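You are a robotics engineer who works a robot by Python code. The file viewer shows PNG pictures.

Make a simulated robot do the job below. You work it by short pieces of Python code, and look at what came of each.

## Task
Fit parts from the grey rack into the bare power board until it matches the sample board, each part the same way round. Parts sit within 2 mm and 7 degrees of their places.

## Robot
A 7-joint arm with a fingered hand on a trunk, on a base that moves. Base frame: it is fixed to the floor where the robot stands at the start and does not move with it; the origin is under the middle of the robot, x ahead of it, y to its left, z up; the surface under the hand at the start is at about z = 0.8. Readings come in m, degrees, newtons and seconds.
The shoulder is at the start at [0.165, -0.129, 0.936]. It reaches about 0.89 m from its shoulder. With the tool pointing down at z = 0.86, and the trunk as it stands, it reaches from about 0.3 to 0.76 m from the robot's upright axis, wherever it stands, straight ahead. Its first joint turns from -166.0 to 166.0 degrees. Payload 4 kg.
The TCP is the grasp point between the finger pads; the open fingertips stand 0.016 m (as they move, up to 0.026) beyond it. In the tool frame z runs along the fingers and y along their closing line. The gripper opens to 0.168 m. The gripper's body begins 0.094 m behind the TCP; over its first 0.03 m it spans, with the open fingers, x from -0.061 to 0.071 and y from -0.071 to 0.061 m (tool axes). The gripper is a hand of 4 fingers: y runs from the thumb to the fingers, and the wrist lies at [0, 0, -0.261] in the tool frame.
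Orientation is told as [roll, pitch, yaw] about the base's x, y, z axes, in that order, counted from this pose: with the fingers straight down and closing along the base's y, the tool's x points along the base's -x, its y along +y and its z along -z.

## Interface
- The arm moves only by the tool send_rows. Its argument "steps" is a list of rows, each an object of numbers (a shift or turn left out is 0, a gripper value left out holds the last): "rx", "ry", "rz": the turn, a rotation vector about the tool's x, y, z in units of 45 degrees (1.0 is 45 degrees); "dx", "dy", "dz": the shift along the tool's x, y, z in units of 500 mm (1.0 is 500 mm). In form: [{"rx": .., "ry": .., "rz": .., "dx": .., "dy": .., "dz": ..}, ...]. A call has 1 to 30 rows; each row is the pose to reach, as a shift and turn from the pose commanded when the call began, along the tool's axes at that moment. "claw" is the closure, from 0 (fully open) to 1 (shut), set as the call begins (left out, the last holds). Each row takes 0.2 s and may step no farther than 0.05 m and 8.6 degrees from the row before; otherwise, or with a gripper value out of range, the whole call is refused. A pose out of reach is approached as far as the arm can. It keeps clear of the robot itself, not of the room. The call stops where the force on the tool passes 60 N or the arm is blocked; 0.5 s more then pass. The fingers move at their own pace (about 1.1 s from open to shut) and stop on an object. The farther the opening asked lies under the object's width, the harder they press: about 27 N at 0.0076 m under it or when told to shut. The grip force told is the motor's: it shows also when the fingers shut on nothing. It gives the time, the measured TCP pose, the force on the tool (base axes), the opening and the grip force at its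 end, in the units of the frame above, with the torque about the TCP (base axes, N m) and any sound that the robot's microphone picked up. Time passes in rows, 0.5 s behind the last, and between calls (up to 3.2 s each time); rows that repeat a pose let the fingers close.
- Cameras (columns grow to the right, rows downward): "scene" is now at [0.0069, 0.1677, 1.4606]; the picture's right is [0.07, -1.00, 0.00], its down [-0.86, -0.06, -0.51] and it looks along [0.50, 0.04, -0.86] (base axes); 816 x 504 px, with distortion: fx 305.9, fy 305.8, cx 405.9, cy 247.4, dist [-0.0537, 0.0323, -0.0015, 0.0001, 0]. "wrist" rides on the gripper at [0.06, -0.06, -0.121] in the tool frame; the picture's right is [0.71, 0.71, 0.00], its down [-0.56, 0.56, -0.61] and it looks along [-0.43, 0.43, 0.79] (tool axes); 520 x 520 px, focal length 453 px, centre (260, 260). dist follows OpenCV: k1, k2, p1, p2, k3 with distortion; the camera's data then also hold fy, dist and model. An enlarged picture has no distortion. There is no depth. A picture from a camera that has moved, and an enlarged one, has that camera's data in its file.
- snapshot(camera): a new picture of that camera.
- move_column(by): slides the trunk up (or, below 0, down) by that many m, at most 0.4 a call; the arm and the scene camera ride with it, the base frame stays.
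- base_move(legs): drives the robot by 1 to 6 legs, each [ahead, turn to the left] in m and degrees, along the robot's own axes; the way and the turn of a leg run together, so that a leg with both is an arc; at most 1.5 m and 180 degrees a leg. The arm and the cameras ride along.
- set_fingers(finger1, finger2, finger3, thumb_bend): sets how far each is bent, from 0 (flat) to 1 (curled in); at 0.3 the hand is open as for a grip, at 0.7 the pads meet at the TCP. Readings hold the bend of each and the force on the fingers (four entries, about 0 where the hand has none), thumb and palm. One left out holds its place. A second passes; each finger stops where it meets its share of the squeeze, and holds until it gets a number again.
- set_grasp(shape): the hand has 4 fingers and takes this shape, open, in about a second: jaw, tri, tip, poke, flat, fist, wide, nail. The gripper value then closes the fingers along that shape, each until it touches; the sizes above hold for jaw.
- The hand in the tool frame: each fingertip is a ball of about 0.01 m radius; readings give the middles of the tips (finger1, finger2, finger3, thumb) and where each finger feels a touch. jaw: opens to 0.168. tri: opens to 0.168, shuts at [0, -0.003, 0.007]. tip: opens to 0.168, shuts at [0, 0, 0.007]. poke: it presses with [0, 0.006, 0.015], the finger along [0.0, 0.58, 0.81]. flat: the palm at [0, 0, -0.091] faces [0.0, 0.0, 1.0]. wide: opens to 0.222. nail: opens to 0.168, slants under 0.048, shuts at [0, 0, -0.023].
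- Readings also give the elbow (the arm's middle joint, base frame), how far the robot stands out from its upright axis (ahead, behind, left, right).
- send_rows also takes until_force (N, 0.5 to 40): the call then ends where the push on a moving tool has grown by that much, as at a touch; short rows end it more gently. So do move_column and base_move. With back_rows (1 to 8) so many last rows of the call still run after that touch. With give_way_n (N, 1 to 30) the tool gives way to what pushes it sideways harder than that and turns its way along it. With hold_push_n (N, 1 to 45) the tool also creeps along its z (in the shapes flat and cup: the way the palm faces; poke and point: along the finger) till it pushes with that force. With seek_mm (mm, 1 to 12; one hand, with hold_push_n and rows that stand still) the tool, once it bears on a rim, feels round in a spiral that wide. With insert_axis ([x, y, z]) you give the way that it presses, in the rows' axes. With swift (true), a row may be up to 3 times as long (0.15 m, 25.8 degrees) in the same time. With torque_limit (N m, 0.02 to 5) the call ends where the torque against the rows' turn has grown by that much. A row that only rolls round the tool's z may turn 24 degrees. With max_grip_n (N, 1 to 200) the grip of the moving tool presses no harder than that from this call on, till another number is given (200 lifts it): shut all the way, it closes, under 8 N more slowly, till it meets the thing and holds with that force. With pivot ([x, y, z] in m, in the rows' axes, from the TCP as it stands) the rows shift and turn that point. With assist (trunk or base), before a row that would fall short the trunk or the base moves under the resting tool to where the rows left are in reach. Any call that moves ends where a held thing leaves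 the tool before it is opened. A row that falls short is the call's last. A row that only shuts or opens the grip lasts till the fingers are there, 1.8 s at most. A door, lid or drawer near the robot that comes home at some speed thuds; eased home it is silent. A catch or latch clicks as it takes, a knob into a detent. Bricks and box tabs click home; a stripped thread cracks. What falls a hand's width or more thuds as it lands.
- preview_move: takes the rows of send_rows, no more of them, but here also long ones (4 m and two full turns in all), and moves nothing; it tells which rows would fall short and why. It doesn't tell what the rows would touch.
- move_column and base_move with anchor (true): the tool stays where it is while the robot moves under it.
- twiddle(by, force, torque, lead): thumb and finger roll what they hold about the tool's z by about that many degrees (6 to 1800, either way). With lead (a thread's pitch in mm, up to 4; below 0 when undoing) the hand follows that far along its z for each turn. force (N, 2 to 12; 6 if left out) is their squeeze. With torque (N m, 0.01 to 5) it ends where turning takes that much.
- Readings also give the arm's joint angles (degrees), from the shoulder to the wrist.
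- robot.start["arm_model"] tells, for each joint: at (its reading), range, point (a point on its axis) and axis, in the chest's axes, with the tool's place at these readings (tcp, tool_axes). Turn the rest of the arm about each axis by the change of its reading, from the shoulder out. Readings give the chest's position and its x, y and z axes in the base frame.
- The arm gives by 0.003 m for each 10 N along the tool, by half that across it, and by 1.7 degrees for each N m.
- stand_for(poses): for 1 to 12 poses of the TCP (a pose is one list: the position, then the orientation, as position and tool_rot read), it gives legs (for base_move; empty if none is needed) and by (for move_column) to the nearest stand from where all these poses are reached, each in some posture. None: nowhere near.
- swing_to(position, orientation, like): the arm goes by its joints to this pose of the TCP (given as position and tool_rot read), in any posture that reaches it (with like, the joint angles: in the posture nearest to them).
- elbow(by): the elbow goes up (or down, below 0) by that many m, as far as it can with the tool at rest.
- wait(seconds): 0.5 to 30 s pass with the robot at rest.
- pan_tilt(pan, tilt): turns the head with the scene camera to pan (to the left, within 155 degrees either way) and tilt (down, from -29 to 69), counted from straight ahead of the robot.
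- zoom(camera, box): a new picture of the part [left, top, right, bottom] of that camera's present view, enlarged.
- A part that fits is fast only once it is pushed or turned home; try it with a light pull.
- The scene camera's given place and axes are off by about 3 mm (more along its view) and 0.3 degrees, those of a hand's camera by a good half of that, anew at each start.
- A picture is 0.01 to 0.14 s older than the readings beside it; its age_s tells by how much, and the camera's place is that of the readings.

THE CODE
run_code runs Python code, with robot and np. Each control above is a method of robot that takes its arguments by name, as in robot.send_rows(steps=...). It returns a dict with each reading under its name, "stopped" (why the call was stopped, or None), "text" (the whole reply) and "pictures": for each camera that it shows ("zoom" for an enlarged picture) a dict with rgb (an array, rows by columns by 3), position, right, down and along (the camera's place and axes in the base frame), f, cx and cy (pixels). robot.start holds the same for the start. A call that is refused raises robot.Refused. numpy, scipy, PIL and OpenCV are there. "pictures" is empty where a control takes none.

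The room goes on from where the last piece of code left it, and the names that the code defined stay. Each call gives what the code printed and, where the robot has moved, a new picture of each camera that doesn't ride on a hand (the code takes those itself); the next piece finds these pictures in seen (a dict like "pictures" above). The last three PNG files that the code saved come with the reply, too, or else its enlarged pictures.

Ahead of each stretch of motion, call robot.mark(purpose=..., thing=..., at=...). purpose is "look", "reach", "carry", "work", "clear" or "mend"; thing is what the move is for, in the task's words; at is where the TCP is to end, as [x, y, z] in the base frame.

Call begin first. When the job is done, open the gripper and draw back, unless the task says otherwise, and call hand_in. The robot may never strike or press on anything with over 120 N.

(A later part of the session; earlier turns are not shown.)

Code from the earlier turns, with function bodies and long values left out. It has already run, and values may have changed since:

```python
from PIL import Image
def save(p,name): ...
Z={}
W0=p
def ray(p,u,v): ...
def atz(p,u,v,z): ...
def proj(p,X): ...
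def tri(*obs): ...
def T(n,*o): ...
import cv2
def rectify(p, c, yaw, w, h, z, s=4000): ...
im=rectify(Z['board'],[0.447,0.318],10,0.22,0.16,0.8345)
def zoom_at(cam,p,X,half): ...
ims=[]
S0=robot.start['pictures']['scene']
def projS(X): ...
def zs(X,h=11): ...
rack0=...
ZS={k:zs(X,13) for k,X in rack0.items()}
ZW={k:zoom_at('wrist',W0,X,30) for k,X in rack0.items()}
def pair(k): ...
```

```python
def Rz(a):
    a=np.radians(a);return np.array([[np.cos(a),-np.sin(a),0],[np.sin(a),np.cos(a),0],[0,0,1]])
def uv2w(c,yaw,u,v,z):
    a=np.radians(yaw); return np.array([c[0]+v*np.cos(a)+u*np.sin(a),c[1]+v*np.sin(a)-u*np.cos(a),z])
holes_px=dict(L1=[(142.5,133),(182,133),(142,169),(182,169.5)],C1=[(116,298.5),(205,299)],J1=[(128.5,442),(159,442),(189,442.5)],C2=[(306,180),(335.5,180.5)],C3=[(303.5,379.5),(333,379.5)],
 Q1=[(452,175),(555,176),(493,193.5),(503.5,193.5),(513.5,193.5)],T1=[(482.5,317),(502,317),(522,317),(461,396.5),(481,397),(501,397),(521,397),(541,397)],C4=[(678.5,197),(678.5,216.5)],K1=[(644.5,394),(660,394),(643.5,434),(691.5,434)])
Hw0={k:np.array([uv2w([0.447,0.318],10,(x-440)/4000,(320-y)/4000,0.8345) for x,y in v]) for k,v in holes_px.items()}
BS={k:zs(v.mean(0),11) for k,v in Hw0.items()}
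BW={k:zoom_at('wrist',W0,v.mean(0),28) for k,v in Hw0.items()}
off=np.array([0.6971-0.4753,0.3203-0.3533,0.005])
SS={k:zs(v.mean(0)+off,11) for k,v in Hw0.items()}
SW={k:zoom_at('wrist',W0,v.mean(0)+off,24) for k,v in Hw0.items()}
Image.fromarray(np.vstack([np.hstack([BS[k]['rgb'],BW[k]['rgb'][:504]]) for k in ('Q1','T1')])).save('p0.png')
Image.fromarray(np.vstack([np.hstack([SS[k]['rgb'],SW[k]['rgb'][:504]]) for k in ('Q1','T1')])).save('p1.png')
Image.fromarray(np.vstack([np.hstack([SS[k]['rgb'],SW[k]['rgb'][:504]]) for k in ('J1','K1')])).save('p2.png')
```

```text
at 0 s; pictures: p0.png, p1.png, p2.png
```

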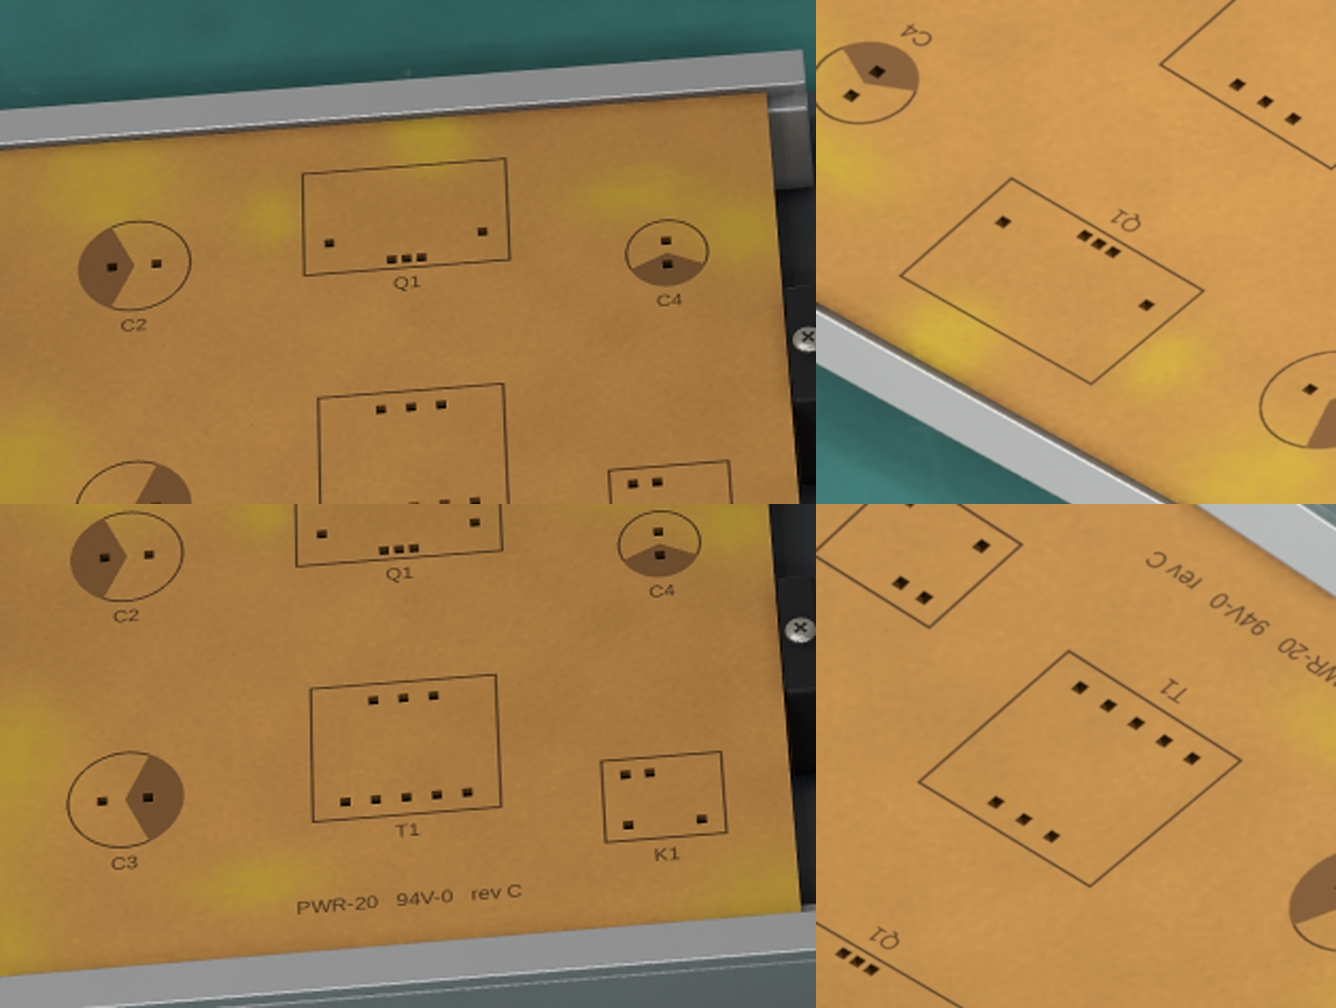

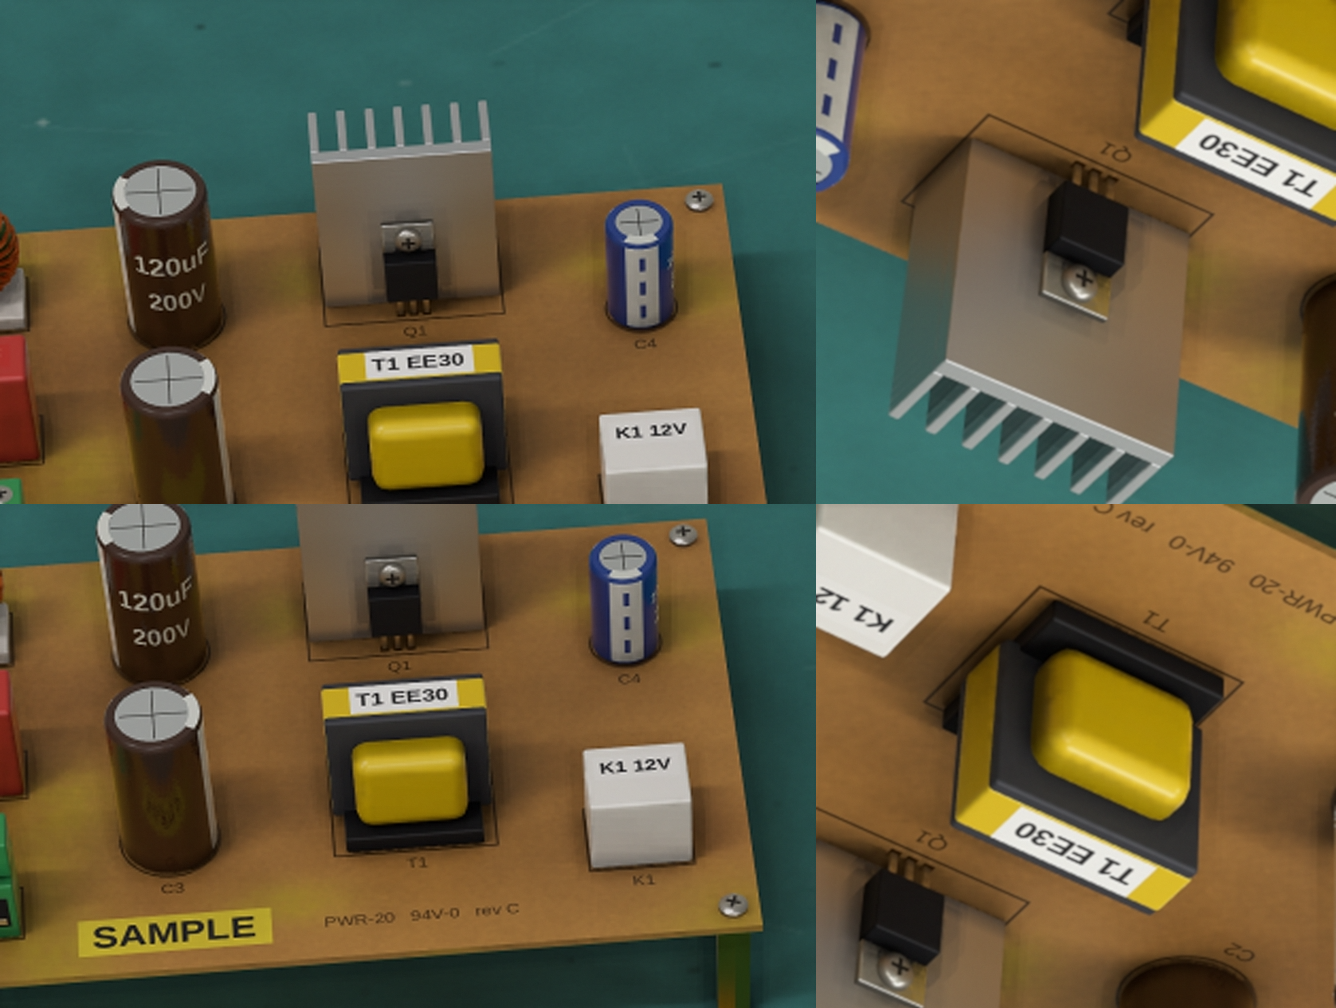

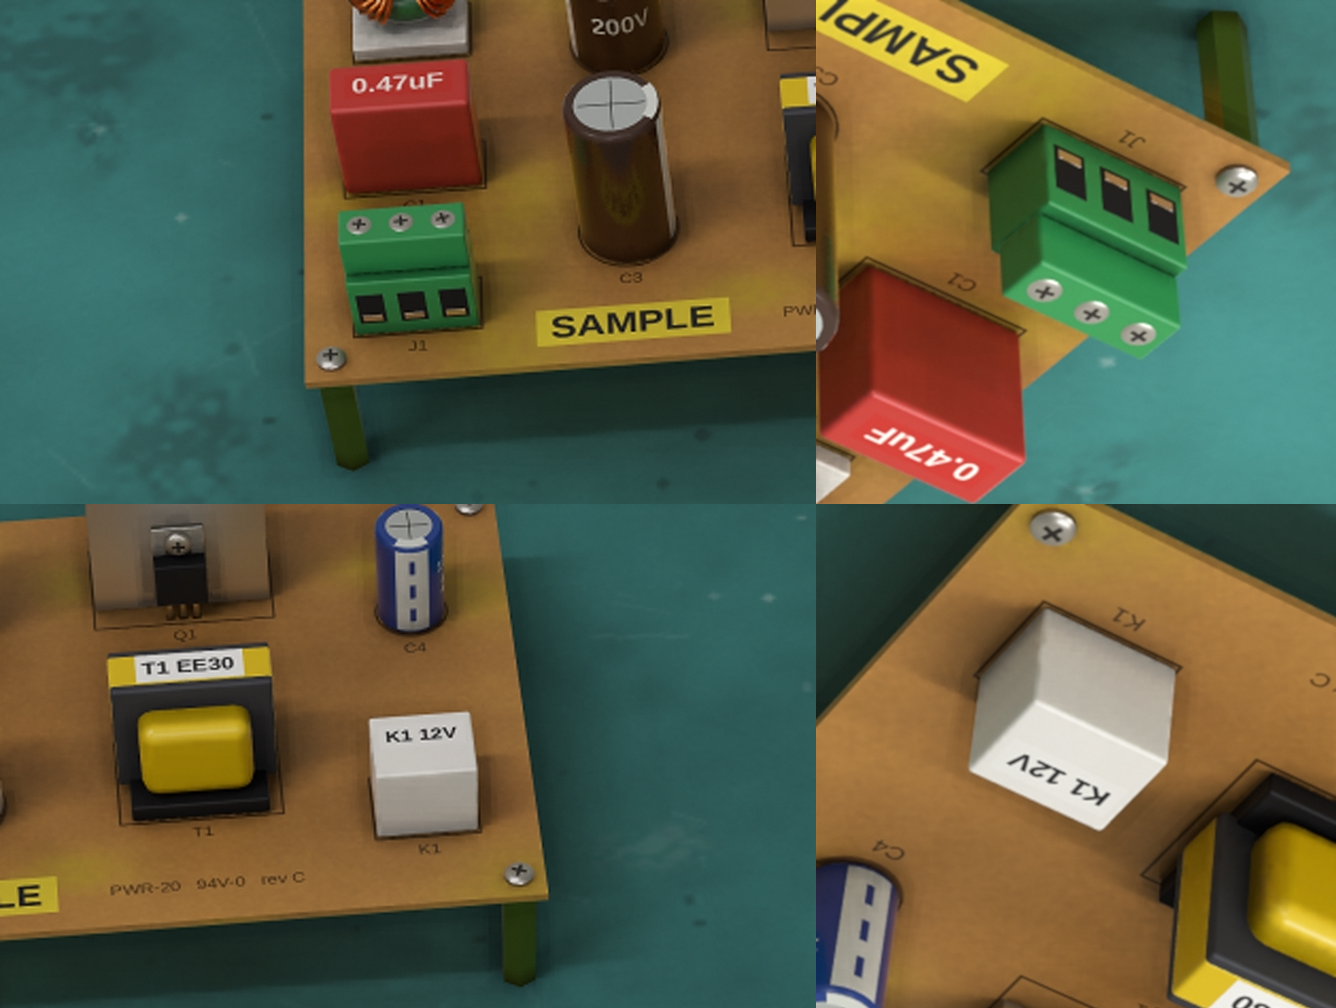

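```python
from scipy import ndimage as ndi
from scipy.optimize import least_squares
from scipy.spatial.transform import Rotation as Rot
def nrm(p,u,v): return np.array([(u-p['cx'])/p['f'],(v-p['cy'])/p['f']])
def find_hole(p,X,rad=0.0022,yaw=10):
    # returns pixel of the hole's centre near the projection of X (None if unclear)
    s=20000; w=2*rad+0.004
    q=proj(p,X); H,W=p['rgb'].shape[:2]; m=w/2*p['f']/np.linalg.norm(X-p['position'])*1.0
    if not(m<q[0]<W-m and m<q[1]<H-m): return None
    im=rectify(p,X,yaw,w,w,X[2],s).astype(float)[...,0]
    n=im.shape[0]; lo=np.percentile(im,1); hi=np.percentile(im,85)
    if hi-lo<40: return None
    lab,k=ndi.label(ndi.binary_opening(im<lo+0.33*(hi-lo),iterations=5))
    best=None
    for i in range(1,k+1):
        mk=lab==i; a=mk.sum()/s**2*1e6; cy,cx=ndi.center_of_mass(mk); d=np.hypot(cx-n/2,cy-n/2)/s
        if 1.0<a<4 and d<rad and (best is None or d<best[0]): best=(d,mk,cx,cy)
    if best is None: return None
    _,mk,cx,cy=best
    ring=ndi.binary_dilation(mk,iterations=12)&~ndi.binary_dilation(mk,iterations=7)
    bg=np.median(im[ring]); 
    wgt=np.clip(((bg-im)/(bg-lo)-0.25)/0.35,0,1)*ndi.binary_dilation(mk,iterations=7)
    cy,cx=ndi.center_of_mass(wgt)
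    P=uv2w(X,yaw,(cx-n/2)/s,(n/2-cy)/s,X[2])
    return proj(p,P),P,wgt.sum()/s**2*1e6
HS={};HW={}
for k,v in Hw0.items():
    for i,X in enumerate(v):
        a=find_hole(BS[k],X,0.0012); 
        X2=X+np.array([-0.0003,0.0019 if X[1]<0.3 else 0.0013,0])*np.array([1,1,0])
        b=None
        if a is not None: HS[k,i]=(nrm(BS[k],*a[0]),a[1])
        print(k,i,None if a is None else (a[1]*1000,round(a[2],2)))
for nme,uvp in dict(C4=(148.5,249),C2=(279,338),C3=(355,276.5),J1=(440,293)).items(): print(nme,atz(Z['wboard'],*uvp,0.8345)-Hw0[nme].mean(0))
```

```text
L1 0 (array([480.1615, 399.5791, 834.5   ]), np.float64(2.48))
L1 1 (array([481.8016, 389.7906, 834.5   ]), np.float64(2.48))
L1 2 (array([471.2749, 398.0947, 834.5   ]), np.float64(2.4))
L1 3 (array([472.9058, 388.3081, 834.5   ]), np.float64(2.32))
C1 0 (array([438.3103, 398.9191, 834.5   ]), np.float64(2.28))
C1 1 (array([442.0493, 376.8995, 834.5   ]), np.float64(2.45))
J1 0 (array([403.5708, 389.5537, 834.5   ]), np.float64(2.64))
J1 1 (array([404.7819, 382.0716, 834.5   ]), np.float64(2.44))
J1 2 (array([406.0715, 374.6247, 834.5   ]), np.float64(2.65))
C2 0 (array([475.6402, 357.3075, 834.5   ]), np.float64(2.79))
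C2 1 (array([476.8958, 349.9626, 834.5   ]), np.float64(2.71))
C3 0 (array([426.5103, 349.2044, 834.5   ]), np.float64(2.36))
C3 1 (array([427.7792, 341.8203, 834.5   ]), np.float64(2.48))
Q1 0 (array([483.2056, 321.5379, 834.5   ]), np.float64(2.3))
Q1 1 (array([487.5116, 296.0593, 834.5   ]), np.float64(2.69))
Q1 2 (array([480.513, 310.55 , 834.5  ]), np.float64(2.57))
Q1 3 (array([480.9275, 308.0962, 834.5   ]), np.float64(2.4))
Q1 4 (array([481.3075, 305.6031, 834.5   ]), np.float64(2.46))
T1 0 (array([449.6331, 307.9418, 834.5   ]), np.float64(2.37))
T1 1 (array([450.4694, 303.0462, 834.5   ]), np.float64(2.36))
T1 2 (array([451.2966, 298.1432, 834.5   ]), np.float64(2.39))
T1 3 (array([429.1556, 309.596 , 834.5   ]), np.float64(2.65))
T1 4 (array([429.975 , 304.6996, 834.5   ]), np.float64(2.45))
T1 5 (array([430.778 , 299.8001, 834.5   ]), np.float64(2.6))
T1 6 (array([431.5928, 294.9211, 834.5   ]), np.float64(2.59))
T1 7 (array([432.4203, 290.0153, 834.5   ]), np.float64(2.4))
C4 0 (array([487.7589, 264.8535, 834.5   ]), np.float64(2.62))
C4 1 (array([482.8457, 264.0392, 834.5   ]), np.float64(2.66))
K1 0 (array([437.7074, 264.6972, 834.5   ]), np.float64(2.75))
K1 1 (array([438.383, 260.791, 834.5  ]), np.float64(2.58))
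K1 2 (array([427.8986, 263.0725, 834.5   ]), np.float64(2.37))
K1 3 (array([429.8397, 251.3124, 834.5   ]), np.float64(2.48))
C4 [-0.0021 -0.0014  0.    ]
C2 [-0.0015 -0.0006  0.    ]
C3 [-0.0014 -0.001   0.    ]
J1 [-0.0016 -0.      0.    ]
at 0 s; pictures: none, as the robot has not moved
```

```python
for (k,i),(n_,P) in HS.items():
    b=find_hole(BW[k],P+np.array([-0.0016,-0.0008,0]),0.0012)
    if b is not None and 2.0<b[2]<3.3: HW[k,i]=(nrm(BW[k],*b[0]),b[1])
print(len(HW),[k for k in HS if k not in HW])
# pin patterns (mm, u right, v away) about a reference point of each place
pat=dict(L1=[(-5,4.5),(5,4.5),(-5,-4.5),(5,-4.5)],C1=[(-11.25,0),(11.25,0)],J1=[(-7.62,0),(0,0),(7.62,0)],C2=[(-3.75,0),(3.75,0)],C3=[(-3.75,0),(3.75,0)],
 Q1=[(-13,0),(13,0),(-2.54,-4.5),(0,-4.5),(2.54,-4.5)],T1=[(-5,10),(0,10),(5,10),(-10,-10),(-5,-10),(0,-10),(5,-10),(10,-10)],C4=[(0,2.5),(0,-2.5)],K1=[(-6,5),(-2,5),(-6,-5),(6,-5)])
names=list(pat)
def camR(p):
    M=np.array([p['right'],p['down'],p['along']]).T
    U,_,Vt=np.linalg.svd(M); return U@Vt
# board frame: x=u, y=v, z up
def boardR(yaw): return Rz(yaw-90)
def res(x,ret=False):
    cen=np.vstack([x[:16].reshape(8,2)[:6],[[0,0]],x[:16].reshape(8,2)[6:]])
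    out=[]
    for H,xx,f in ((HS,x[16:22],4649*1.18),(HW,x[22:28],4200)):
        R=Rot.from_rotvec(xx[:3]).as_matrix()
        for (k,i),(n_,P) in H.items():
            X=np.r_[cen[names.index(k)]+pat[k][i],0]/1000
            q=R@X+xx[3:]; out+=list((q[:2]/q[2]-n_)*f)
    return cen if ret else np.array(out)
c0=np.array([(boardR(9.5).T@(np.mean([HS[k,i][1] for i in range(len(pat[k]))],0)-[0.4405,0.3014,0.8345]))[:2]*1000 for k in names])
x0=list(np.delete(c0,6,0).ravel())
for p in (S0,W0):
    Rc=camR(p); x0+=list(Rot.from_matrix(Rc.T@boardR(9.5)).as_rotvec())+list(Rc.T@(np.array([0.4405,0.3014,0.8345])-p['position']))
s=least_squares(res,x0,x_scale='jac'); cen=res(s.x,True)
print('rms px',np.sqrt(np.mean(s.fun**2)),np.abs(s.fun).max())
for k,c in zip(names,cen): print(k,c.round(2))
for p,xx in ((S0,s.x[16:22]),(W0,s.x[22:28])):
    Rc=camR(p); print(Rc@xx[3:]+p['position'],Rot.from_matrix(Rc@Rot.from_rotvec(xx[:3]).as_matrix()@Rz(90)).as_euler('xyz',degrees=True))
print(s.fun.reshape(-1,2).round(1).T)
```

```text
31 [('L1', 0)]
rms px 0.07341391656634134 0.25773035029097646
L1 [-86.02  50.93]
C1 [-86.01  13.97]
J1 [-86.03 -22.01]
C2 [-46.    43.95]
C3 [-46.01  -6.01]
Q1 [ 0.   45.46]
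T1 [0. 0.]
C4 [44.01 37.98]
K1 [ 41.99 -13.98]
[0.4432 0.3022 0.8308] [-0.3015 -0.2424  9.3423]
[0.4387 0.3004 0.8347] [ 0.0092 -0.0723  9.1326]
[[ 0.   0.  -0.  -0.   0.  -0.1  0.1 -0.  -0.   0.   0.   0.1 -0.2 -0.  -0.  -0.1  0.2  0.2 -0.1 -0.  -0.1 -0.1 -0.  -0.   0.1  0.1 -0.1 -0.1  0.
   0.1 -0.   0.  -0.  -0.1  0.1 -0.  -0.   0.   0.1 -0.   0.   0.  -0.1 -0.1  0.   0.1  0.   0.1  0.1 -0.1 -0.  -0.  -0.   0.   0.   0.  -0.  -0.1
  -0.1 -0.   0.1  0.   0. ]
 [ 0.2  0.1 -0.  -0.1 -0.1  0.1  0.1 -0.2  0.  -0.1  0.  -0.   0.2 -0.1 -0.  -0.  -0.  -0.3 -0.   0.   0.1  0.1  0.1 -0.  -0.1 -0.1  0.1  0.2 -0.1
   0.   0.1 -0.1 -0.   0.1 -0.  -0.  -0.   0.   0.   0.  -0.   0.   0.  -0.  -0.  -0.1 -0.   0.  -0.   0.   0.   0.  -0.  -0.   0.  -0.1 -0.   0.1
  -0.   0.1  0.1  0.  -0. ]]
at 0 s; pictures: none, as the robot has not moved
```

```python
CEN=dict(L1=(-86,51),C1=(-86,14),J1=(-86,-22),C2=(-46,44),C3=(-46,-6),Q1=(0,45.5),T1=(0,0),C4=(44,38),K1=(42,-14))
HB={(k,i):np.r_[np.array(CEN[k])+pat[k][i],0.] for k in names for i in range(len(pat[k]))}  # mm, board frame
def pnp(obs,R0,t0,f=4000):
    # obs: list of (X mm in board frame, normalised xy); camera pose in the board frame (R columns = right,down,along)
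    X=np.array([o[0] for o in obs]);n=np.array([o[1] for o in obs])
    def r(x):
        R=Rot.from_rotvec(x[:3]).as_matrix()@R0; q=(X-(t0+x[3:]))@R
        return ((q[:,:2]/q[:,2:]-n)*f).ravel()
    s=least_squares(r,np.zeros(6),x_scale=[1e-3]*3+[1]*3,loss='soft_l1',f_scale=0.5)
    return Rot.from_rotvec(s.x[:3]).as_matrix()@R0,t0+s.x[3:],np.sqrt(np.mean(s.fun**2))
BO=np.array([0.4387,0.3004,0.8347]); BYAW=9.13
def w2b(X): return (np.asarray(X)-BO)@boardR(BYAW)*1000
def b2w(X): return np.asarray(X)/1000@boardR(BYAW).T+BO
def withpose(p,R,t):
    q=dict(p); q['position']=np.array(t); q['right'],q['down'],q['along']=R.T; return q
camS=pnp([(HB[k],v[0]) for k,v in HS.items()],boardR(BYAW).T@camR(S0),w2b(S0['position']))
camW=pnp([(HB[k],v[0]) for k,v in HW.items()],boardR(BYAW).T@camR(W0),w2b(W0['position']))
print(camS[1:],camW[1:])
def cS(p): return withpose(p,*camS[:2])
def cW(p): return withpose(p,*camW[:2])
def TT(n,ps,a,pw,b):
    X,e=tri((cS(ps),*a),(cW(pw),*b)); print(n,X.round(2),round(e[0]/1000,2)); return X
w=lambda x,y:(x-816,y%504)
s_=lambda x,y:(x,y%504)
TT('Q1 top nr',ZS['Q1'],(482,249),ZW['Q1'],w(1100,164))
TT('Q1 top fr',ZS['Q1'],(438,78),ZW['Q1'],w(929,421))
TT('Q1 top nl',ZS['Q1'],(397,256),ZW['Q1'],w(1212,242))
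TT('Q1 top fl',ZS['Q1'],(355,84),ZW['Q1'],w(1043,495))
TT('Q1 bot nr',ZS['Q1'],(441,366),ZW['Q1'],w(1131,54))
TT('Q1 bot nl',ZS['Q1'],(358,372),ZW['Q1'],w(1239,123))
TT('T1 lab nl',ZS['T1'],s_(404,751),ZW['T1'],w(1135,765))
TT('T1 lab nr',ZS['T1'],s_(445,748),ZW['T1'],w(1082,732))
TT('T1 lab fl',ZS['T1'],s_(387,661),ZW['T1'],w(1054,880))
TT('T1 lab fr',ZS['T1'],s_(428,658),ZW['T1'],w(1001,849))
TT('T1 tape fl',ZS['T1'],s_(382,641),ZW['T1'],w(1034,908))
TT('T1 tape fr',ZS['T1'],s_(423,638),ZW['T1'],w(981,878))
TT('T1 tape nl',ZS['T1'],s_(408,772),ZW['T1'],w(1155,745))
TT('T1 tape nr',ZS['T1'],s_(451,770),ZW['T1'],w(1100,712))
TT('T1 tape bot nl',ZS['T1'],s_(394,857),ZW['T1'],w(1176,650))
TT('T1 tape bot nr',ZS['T1'],s_(436,854),ZW['T1'],w(1125,618))
TT('T1 base nr bot',ZS['T1'],s_(482,847),ZW['T1'],w(1057,587))
TT('T1 base nl bot',ZS['T1'],s_(339,858),ZW['T1'],w(1229,689))
TT('J1 s l',ZS['J1'],(363,212),ZW['J1'],w(1125,335))
TT('J1 s m',ZS['J1'],(406,208),ZW['J1'],w(1076,307))
TT('J1 s r',ZS['J1'],(450,205),ZW['J1'],w(1026,278))
TT('J1 top fl',ZS['J1'],(338,196),ZW['J1'],w(1131,367))
TT('J1 top fr',ZS['J1'],(470,187),ZW['J1'],w(986,285))
TT('J1 bot nr',ZS['J1'],(469,305),ZW['J1'],w(1040,146))
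TT('J1 bot nl',ZS['J1'],(340,315),ZW['J1'],w(1179,224))
TT('K1 top fl',ZS['K1'],s_(343,681),ZW['K1'],w(1103,883))
TT('K1 top fr',ZS['K1'],s_(458,673),ZW['K1'],w(965,793))
TT('K1 bot nr',ZS['K1'],s_(461,799),ZW['K1'],w(1046,635))
TT('K1 bot nl',ZS['K1'],s_(347,809),ZW['K1'],w(1181,726))
TT('C1 top fl',ZS['C1'],(370,141),ZW['C1'],w(1055,391))
TT('C1 top fr',ZS['C1'],(437,137),ZW['C1'],w(967,343))
TT('C1 bot nr',ZS['C1'],(444,323),ZW['C1'],w(1099,111))
TT('C1 bot nl',ZS['C1'],(380,328),ZW['C1'],w(1182,159))
TT('L1 bot nr',ZS['L1'],s_(439,837),ZW['L1'],w(1094,619))
TT('L1 bot nl',ZS['L1'],s_(358,843),ZW['L1'],w(1190,679))
Image.fromarray(np.vstack([pair(k) for k in ('BN','BF')])).save('p0.png')
Image.fromarray(np.vstack([pair('C4'),np.hstack([SS['L1']['rgb'],SW['L1']['rgb'][:504]])])).save('p1.png')
```

```text
(array([  65.3471, -450.3746,  630.5889]), np.float64(0.07890466542986822)) (array([ 322.9933, -200.7952,  407.8385]), np.float64(0.044538394604486095))
Q1 top nr [285.51 -59.31  14.21] 0.06
Q1 top fr [285.94 -25.36  13.46] 0.05
Q1 top nl [272.06 -58.91  13.52] 0.08
Q1 top fl [272.13 -25.52  13.92] 0.02
Q1 bot nr [285.86 -59.36 -20.11] 0.24
Q1 bot nl [272.25 -59.46 -20.37] 0.17
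T1 lab nl [224.54  52.     2.82] 0.61
T1 lab nr [231.94  52.45   1.93] 0.81
T1 lab fl [224.46  71.29   4.29] 0.3
T1 lab fr [231.9   71.78   3.48] 0.42
T1 tape fl [224.37  76.36   4.02] 0.06
T1 tape fr [231.81  76.87   3.27] 0.14
T1 tape nl [224.31  47.42   3.27] 0.28
T1 tape nr [231.95  47.8    2.42] 0.29
T1 tape bot nl [224.27  46.83 -18.82] 0.08
T1 tape bot nr [231.79  46.81 -19.03] 0.02
T1 base nr bot [240.61  49.02 -20.92] 0.01
T1 base nl bot [215.18  49.28 -21.2 ] 0.01
J1 s l [168.35  61.8   -0.59] 0.04
J1 s m [175.91  61.91  -0.65] 0.13
J1 s r [183.62  61.88  -0.72] 0.14
J1 top fl [164.58  66.09  -1.12] 0.12
J1 top fr [187.48  65.17  -0.03] 0.03
J1 bot nr [187.36  54.9  -19.73] 0.1
J1 bot nl [164.77  55.96 -21.59] 0.2
K1 top fl [218.58 -34.5   -5.95] 0.22
K1 top fr [237.52 -34.72  -5.61] 0.0
K1 bot nr [237.51 -49.87 -20.57] 0.04
K1 bot nl [218.61 -49.64 -21.35] 0.14
C1 top fl [274.05  74.32  -0.31] 0.2
C1 top fr [285.81  74.04  -0.  ] 0.03
C1 bot nr [285.59  48.64 -20.13] 0.02
C1 bot nl [274.28  48.87 -20.55] 0.09
L1 bot nr [234.87  -1.1  -20.97] 0.02
L1 bot nl [221.03  -0.83 -21.44] 0.11
at 0 s; pictures: p0.png, p1.png
```

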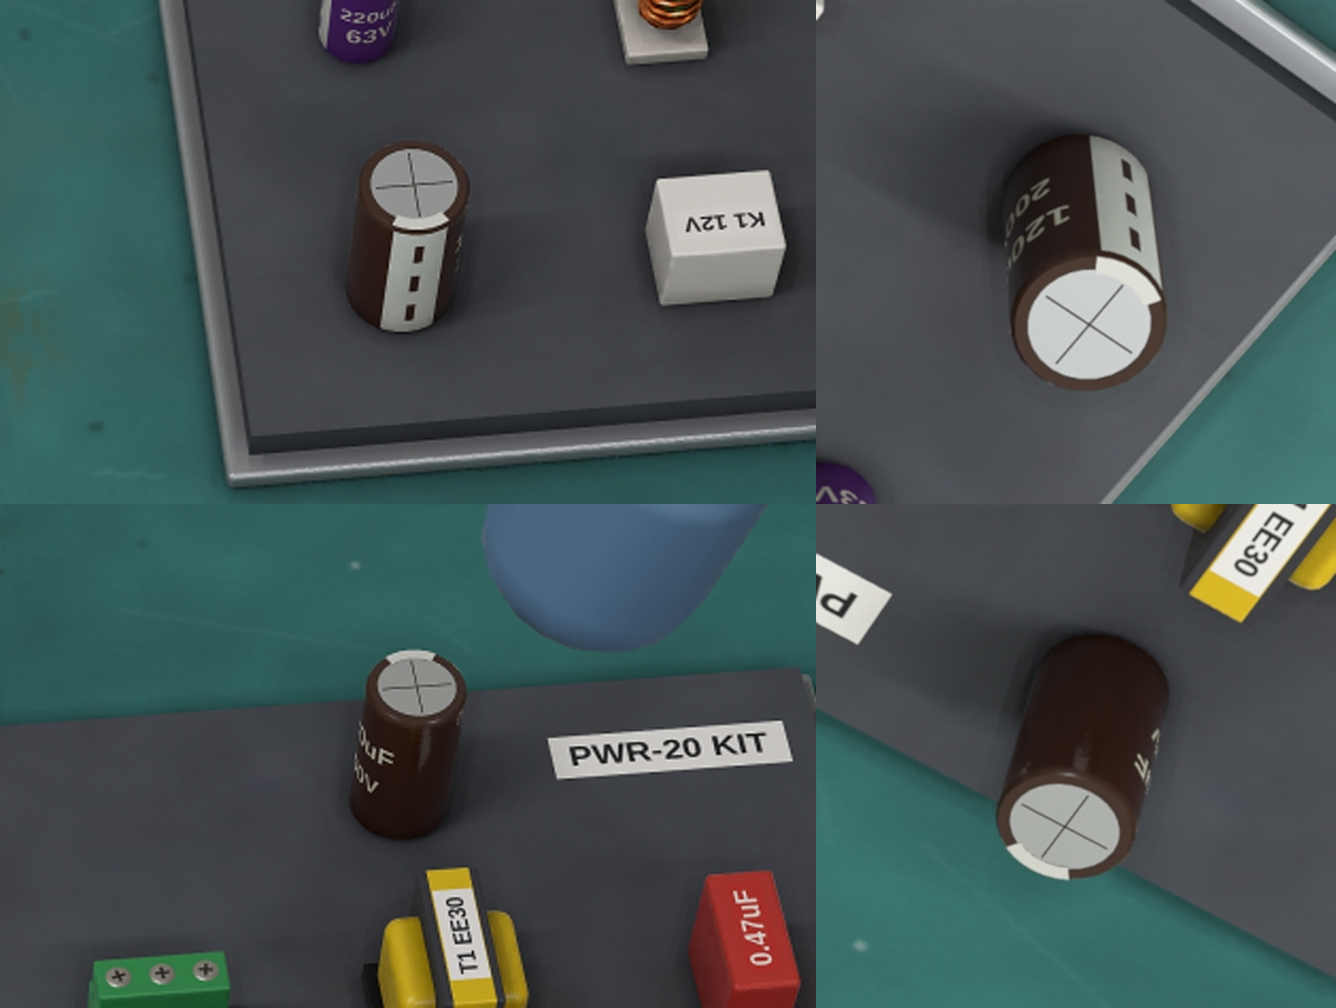

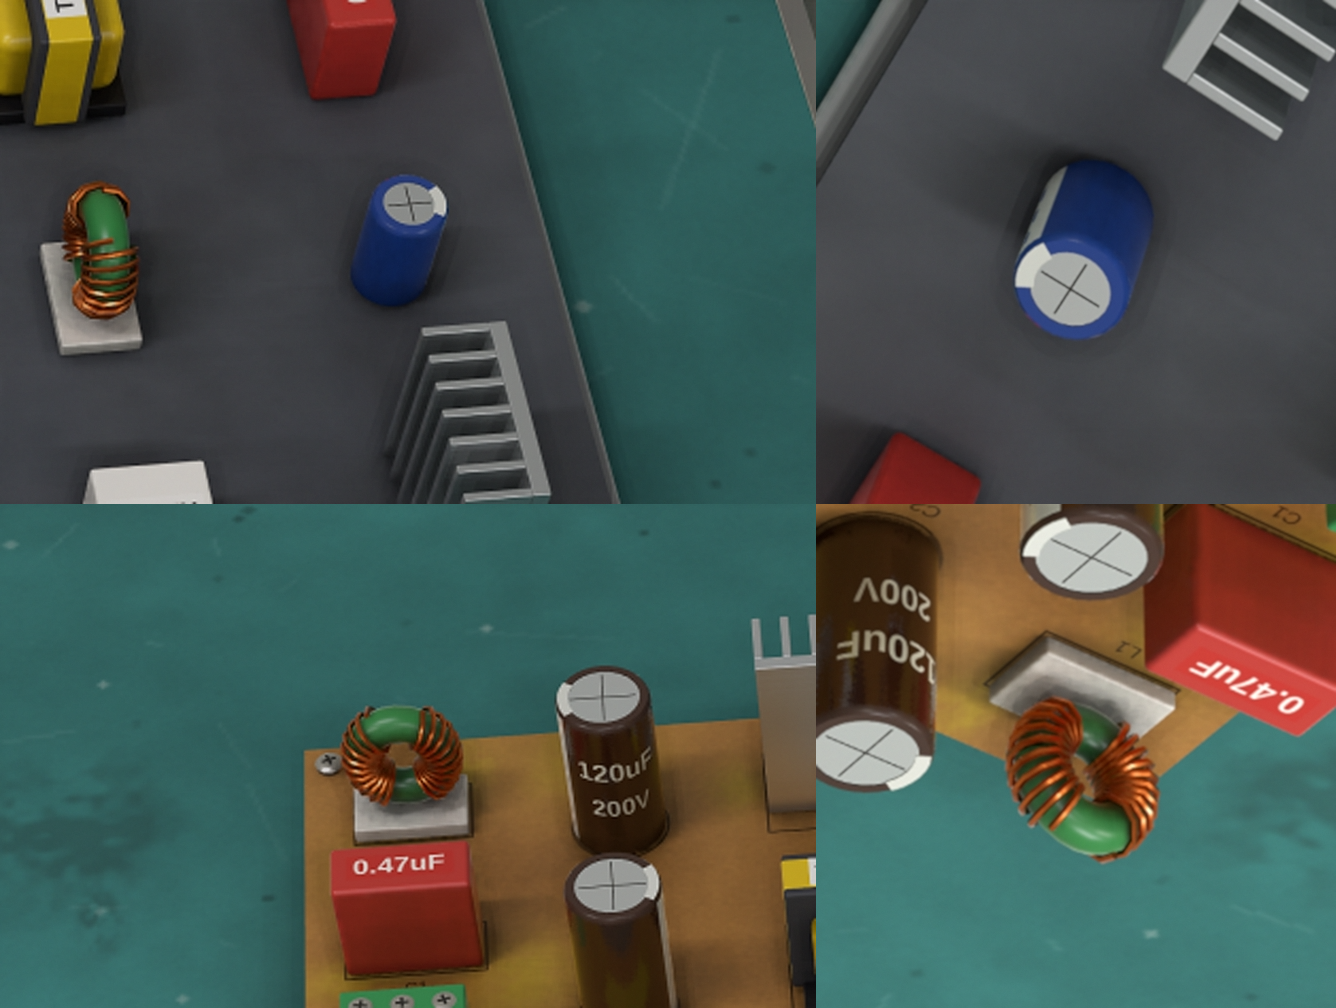

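```python
TT('BN top',ZS['BN'],(414,185),ZW['BN'],w(1089,325))
TT('BF top',ZS['BF'],s_(419,686),ZW['BF'],w(1064,827))
TT('C4 top',ZS['C4'],s_(410,204),ZW['C4'],w(1071,289))
TT('L1 base top fr',ZS['L1'],s_(337,733),ZW['L1'],w(1085,813))
print('sample')
a=TT('Q1 silk nl',SS['Q1'],(324,327),SW['Q1'],w(1214,215))
b=TT('Q1 silk nr',SS['Q1'],(505,313),SW['Q1'],w(988,114))
TT('Q1 bot nr',SS['Q1'],(500,292),SW['Q1'],w(972,139))
TT('Q1 bot nl',SS['Q1'],(326,306),SW['Q1'],w(1191,236))
TT('Q1 top nr',SS['Q1'],(492,150),SW['Q1'],w(947,359))
TT('Q1 top nl',SS['Q1'],(310,163),SW['Q1'],w(1173,457))
TT('Q1 pin mid',SS['Q1'],(413,314),SW['Q1'],w(1093,169))
TT('T1 silk nl',SS['T1'],s_(334,857),SW['T1'],w(1243,682))
TT('T1 silk nr',SS['T1'],s_(498,845),SW['T1'],w(1040,587))
TT('J1 s m',SS['J1'],s_(400,221),SW['J1'],w(1092,313))
TT('J1 silk nr',SS['J1'],s_(482,328),SW['J1'],w(1043,118))
TT('J1 silk nl',SS['J1'],s_(352,337),SW['J1'],w(1187,187))
TT('C2 top',SS['L1'],s_(604,697),SW['L1'],w(866,754))
TT('C3 top',SS['L1'],s_(613,885),SW['L1'],w(1092,558))
# silkscreen corners on the bare board
for n,p,uv in [('Q1',BS['Q1'],[(303,174),(506,158),(510,260),(305,276)]),('T1',BS['T1'],[(311,689-504),(496,675-504),(501,806-504),(313,822-504)]),('K1',BS['T1'],[(601,761-504),(721,752-504),(727,832-504),(605,842-504)])]:
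    print(n,[atz(cS(p),*q,0)[:2].round(2) for q in uv])
R0=np.diag([-1.,1,-1])
def rpyR(r): return Rot.from_euler('xyz',r,degrees=True).as_matrix()@R0
def toolR(yaw): return Rz(yaw)@R0
print(camR(W0).T@rpyR(robot.start['tool_rot']), rpyR(robot.start['tool_rot']).T@(W0['position']-np.array(robot.start['position'])))
print(robot.start['position'],robot.start['tool_rot'])
```

```text
BN top [175.98 -41.91   9.25] 0.02
BF top [228.25 113.53  10.04] 0.03
C4 top [279.97   9.81  -0.36] 0.04
L1 base top fr [221.35  22.43 -21.58] 0.32
sample
Q1 silk nl [ 51.42 251.36  -6.15] 0.09
Q1 silk nr [ 86.61 251.29  -5.89] 0.04
Q1 bot nr [ 86.02 256.15  -5.15] 0.16
Q1 bot nl [ 52.12 255.79  -5.09] 0.0
Q1 top nr [ 86.03 255.88  29.37] 0.13
Q1 top nl [ 51.76 256.88  28.6 ] 0.05
Q1 pin mid [ 68.82 254.08  -7.13] 0.07
T1 silk nl [ 53.65 199.02  -6.3 ] 0.0
T1 silk nr [ 84.59 198.83  -5.94] 0.06
J1 s m [-17.   190.51  15.06] 0.09
J1 silk nr [ -4.93 183.51  -6.01] 0.02
J1 silk nl [-29.06 183.66  -6.19] 0.1
C2 top [ 23.27 255.51  25.57] 0.03
C3 top [ 23.26 205.86  25.29] 0.02
Q1 [array([-17.27,  60.93]), array([17.55, 61.05]), array([17.45, 39.05]), array([-17.22,  39.01])]
T1 [array([-15.29,  13.41]), array([15.49, 13.31]), array([ 15.39, -13.18]), array([-15.36, -13.39])]
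K1 [array([32.13, -5.79]), array([51.93, -5.89]), array([ 51.97, -21.85]), array([ 32.04, -21.9 ])]
[[ 0.7075  0.7067 -0.0001]
 [-0.5583  0.5589 -0.6131]
 [-0.4332  0.4338  0.79  ]] [ 0.0594 -0.0604 -0.1232]
[0.3514, 0.01, 1.1191] [0.1, -0.1, 0.0]
at 0 s; pictures: none, as the robot has not moved
```

```python
def rows_for(poses,base):
    p0,Rb=base; rows=[]
    prev=np.zeros(3)
    for p,R in poses:
        d=Rb.T@(p-p0)/0.5
        rv=Rot.from_matrix(Rb.T@R).as_rotvec()
        a=np.linalg.norm(rv)
        if a>1e-6:
            alt=rv*(a-2*np.pi)/a
            if np.linalg.norm(alt-prev)<np.linalg.norm(rv-prev): rv=alt
        prev=rv; rv=np.degrees(rv)/45
        rows.append(dict(dx=float(d[0]),dy=float(d[1]),dz=float(d[2]),rx=float(rv[0]),ry=float(rv[1]),rz=float(rv[2])))
    return rows
cmd=(np.array(robot.start['position']),rpyR(robot.start['tool_rot']))
RACK=dict(Q1=(280,-42.3,90),K1=(228,-42.3,180),C2=(176,-42.3,90),C4=(280,9.7,90),L1=(228,9.7,90),C1=(280,61.7,90),T1=(228,61.7,90),J1=(176,61.7,180),C3=(228,113.7,90))
ORG=dict(CEN); ORG['Q1']=(0,50)
def P(u,v,z,dy): return (b2w([u,v,z]),toolR(BYAW+dy))
seq=[P(280,-42,55,90),P(280,-42,10,90),P(280,-42,70,90),P(0,51,70,0),P(0,51,30,0),P(228,62,60,90),P(228,62,5,90),P(0,0,25,0),P(280,10,5,0),P(44,38,25,-90)]
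r=robot.preview_move(steps=rows_for(seq,cmd)); print(r['text'])
```

```text
every row is in reach
fingertips at the last pose, as now bent (base frame): [[0.469, 0.355, 0.852], [0.575, 0.278, 0.852], [0.498, 0.171, 0.852], [0.392, 0.248, 0.852]]
at 0 s; pictures: scene
```

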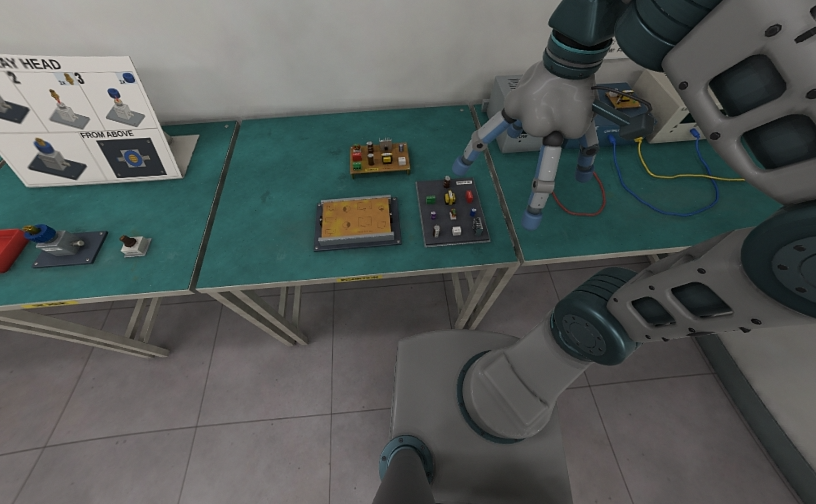

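```python
from scipy.spatial.transform import Slerp
LOG=[]
def show(r,extra=()):
    print({k:r.get(k) for k in ('stopped','time','position','tool_rot','ft_force','ft_torque','finger_gap','gripper_force','fingertips','finger forces','joint angles','chest position')+tuple(extra)})
def ease(n): 
    t=np.arange(1,n+1)/n; return 0.25*t+0.75*(3*t**2-2*t**3)
def send(poses,**kw):
    global cmd,last
    r=robot.send_rows(steps=rows_for(poses,cmd),**kw)
    last=r; LOG.append((poses[-1],r))
    if r['stopped'] is None: cmd=poses[-1]
    else:
        print('STOP',r['text']); cmd=(np.array(r['position']),poses[-1][1])
    return r
def line(p1,R1,n,start=None):
    p0,Ra=start or cmd
    sl=Slerp([0,1],Rot.from_matrix([Ra,R1]))
    return [(p0+(p1-p0)*s,sl(min(s,1)).as_matrix()) for s in ease(n)]
tgt=P(279,-42.3,58,90)
robot.mark(purpose='reach',thing='heat sink Q1',at=list(map(float,b2w([279,-42.3,14]))))
r=robot.set_grasp(shape='tip'); show(r,('bend',))
r=send(line(*tgt,17),claw=0.72); show(r,('bend',))
print(tgt[0]); print(r['text'])
print(r['pictures'].keys())
V1=robot.snapshot(camera='wrist')['pictures']['wrist']; save(V1,'w.png'); print({k:v for k,v in V1.items() if k!='rgb'})
print(camR(V1).T@rpyR(r['tool_rot']), rpyR(r['tool_rot']).T@(V1['position']-np.array(r['position'])))
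```

```text
{'stopped': None, 'time': 0.9, 'position': [0.3514, 0.01, 1.1191], 'tool_rot': [0.1, -0.1, 0.0], 'ft_force': [0.1, 1.2, 0.0], 'ft_torque': [0.0, 0.02, -0.01], 'finger_gap': 0.1681, 'gripper_force': 0.2, 'fingertips': [[0.1202, -0.0004, -0.0086], [0.0004, 0.0925, 0.0071], [-0.1201, 0.0001, -0.0092], [-0.0002, -0.0927, 0.0067]], 'finger forces': [0.0, 0.0, 0.1, 0.0, 0.1, 0.0], 'joint angles': [50.8, -87.4, -15.8, 92.2, 0.0, 103.5, -53.4], 'chest position': [0.0004, 0.001, 1.0159], 'bend': [0.08, 0.3, 0.08, 0.3]}
{'stopped': None, 'time': 4.8, 'position': [0.4412, 0.0176, 0.8932], 'tool_rot': [0.4, 0.2, 99.3], 'ft_force': [-0.7, 0.3, 0.3], 'ft_torque': [0.02, 0.01, 0.01], 'finger_gap': 0.0477, 'gripper_force': 0.1, 'fingertips': [[0.1239, -0.0004, -0.0123], [0.0002, 0.0326, 0.0058], [-0.1245, -0.0005, -0.0116], [-0.0003, -0.0331, 0.0067]], 'finger forces': [0.0, 0.0, 0.0, 0.0, 0.0, 0.0], 'joint angles': [53.6, -81.9, 5.4, 116.4, 0.1, 58.6, -161.1], 'chest position': [0.0003, 0.001, 1.0159], 'bend': [0.05, 0.59, 0.05, 0.58]}
[0.4412 0.0182 0.8927]
time: 4.8
position: [0.4412, 0.0176, 0.8932]
tool_rot: [0.4, 0.2, 99.3]
ft_force: [-0.7, 0.3, 0.3]
ft_torque: [0.02, 0.01, 0.01]
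finger_gap: 0.0477
gripper_force: 0.1
shape: tip
bend: [0.05, 0.59, 0.05, 0.58]
finger forces: [0.0, 0.0, 0.0, 0.0, 0.0, 0.0]
fingertips: [[0.1239, -0.0004, -0.0123], [0.0002, 0.0326, 0.0058], [-0.1245, -0.0005, -0.0116], [-0.0003, -0.0331, 0.0067]]
joint angles: [53.6, -81.9, 5.4, 116.4, 0.1, 58.6, -161.1]
elbow: [0.211, -0.1037, 1.2728]
joints allow a turn about the tool's z of: [330.0, -10.0]
trunk travel left (down, up): [-0.5, 0.09]
robot x, y, heading: [-0.0022, 0.004, 0.1]
stands out: [0.536, 0.255, 0.267, 0.267]
chest position: [0.0003, 0.001, 1.0159]
chest axes: [[1.0, 0.0, 0.0001], [0.0, 1.0, 0.0], [-0.0001, 0.0, 1.0]]
head pan, tilt: [4.0, 59.6]
dict_keys([])
{'position': array([ 0.5108, -0.0305,  1.0145]), 'right': array([-0.5851, -0.8109,  0.0075]), 'down': array([-0.6362,  0.4648,  0.6159]), 'along': array([-0.5029,  0.3556, -0.7878]), 'f': 453.1, 'cx': 260.0, 'cy': 260.0, 'age_s': 0.021}
[[ 0.7057  0.7085 -0.0001]
 [-0.5593  0.557  -0.614 ]
 [-0.4349  0.4333  0.7893]] [ 0.0591 -0.0601 -0.1215]
at 5 s; pictures: scene, w.png
```

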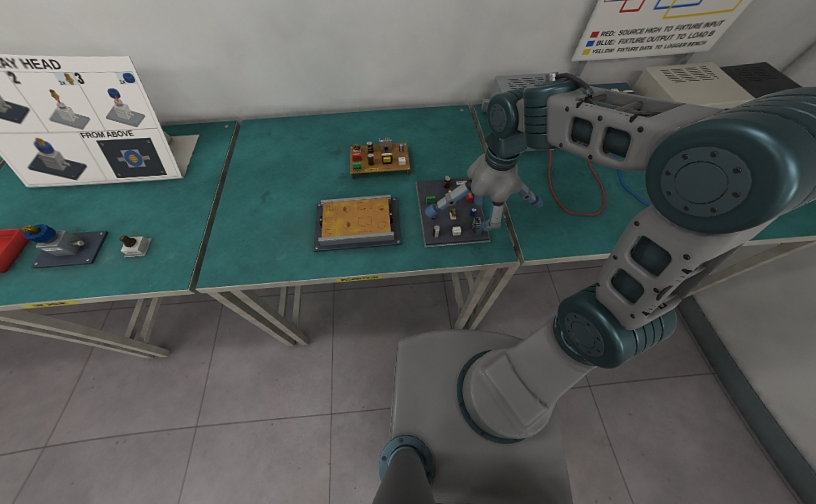

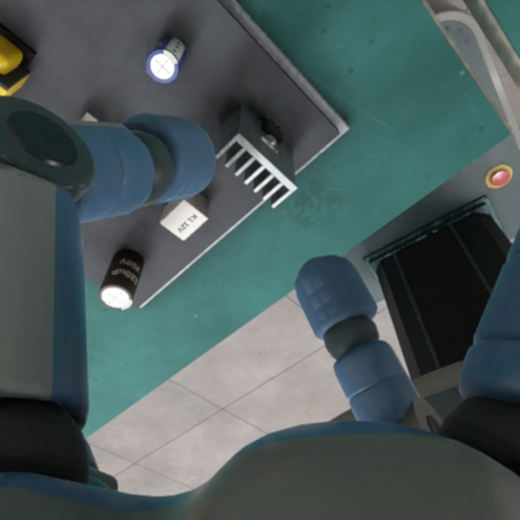

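```python
def wz(box): return robot.zoom(camera='wrist',box=[int(b) for b in box])['pictures']['zoom']
def nomB(p): return boardR(BYAW).T@camR(p),w2b(p['position'])
def wz_at(V,pose,X,half):
    u,v=proj(withpose(V,*pose),X)
    u=np.clip(u,half,520-half);v=np.clip(v,half,520-half)
    return wz([round(u-half),round(v-half),round(u+half),round(v+half)])
pn=nomB(V1)
A1={k:wz_at(V1,pn,X,h) for k,X,h in [('Q1',[279,-42,0],60),('C4',[280,10,-10],36),('C2',[176,-42,-5],36),('K1',[228,-42,-12],36)]}
ims=[A1[k]['rgb'] for k in A1]
Image.fromarray(np.vstack([np.hstack(ims[:2]),np.hstack(ims[2:])])).save('p0.png')
Rm=np.array([[0.70711,0.70711,0],[-0.5583,0.5583,-0.6137],[-0.43395,0.43395,0.78955]]).T
U,_,Vt=np.linalg.svd(Rm);Rm=U@Vt; tm=np.array([0.06,-0.06,-0.121])
def tool_from_cam(p):
    R=camR(p)@Rm.T; return p['position']-R@tm,R
for p in (W0,V1):
    t,R=tool_from_cam(p); print(t,Rot.from_matrix(R@R0).as_euler('xyz',degrees=True))
```

```text
[0.3519 0.0096 1.1212] [ 0.0729 -0.0659  0.0332]
[0.4412 0.0186 0.8937] [ 0.4169  0.1914 99.1866]
at 5 s; pictures: p0.png
```

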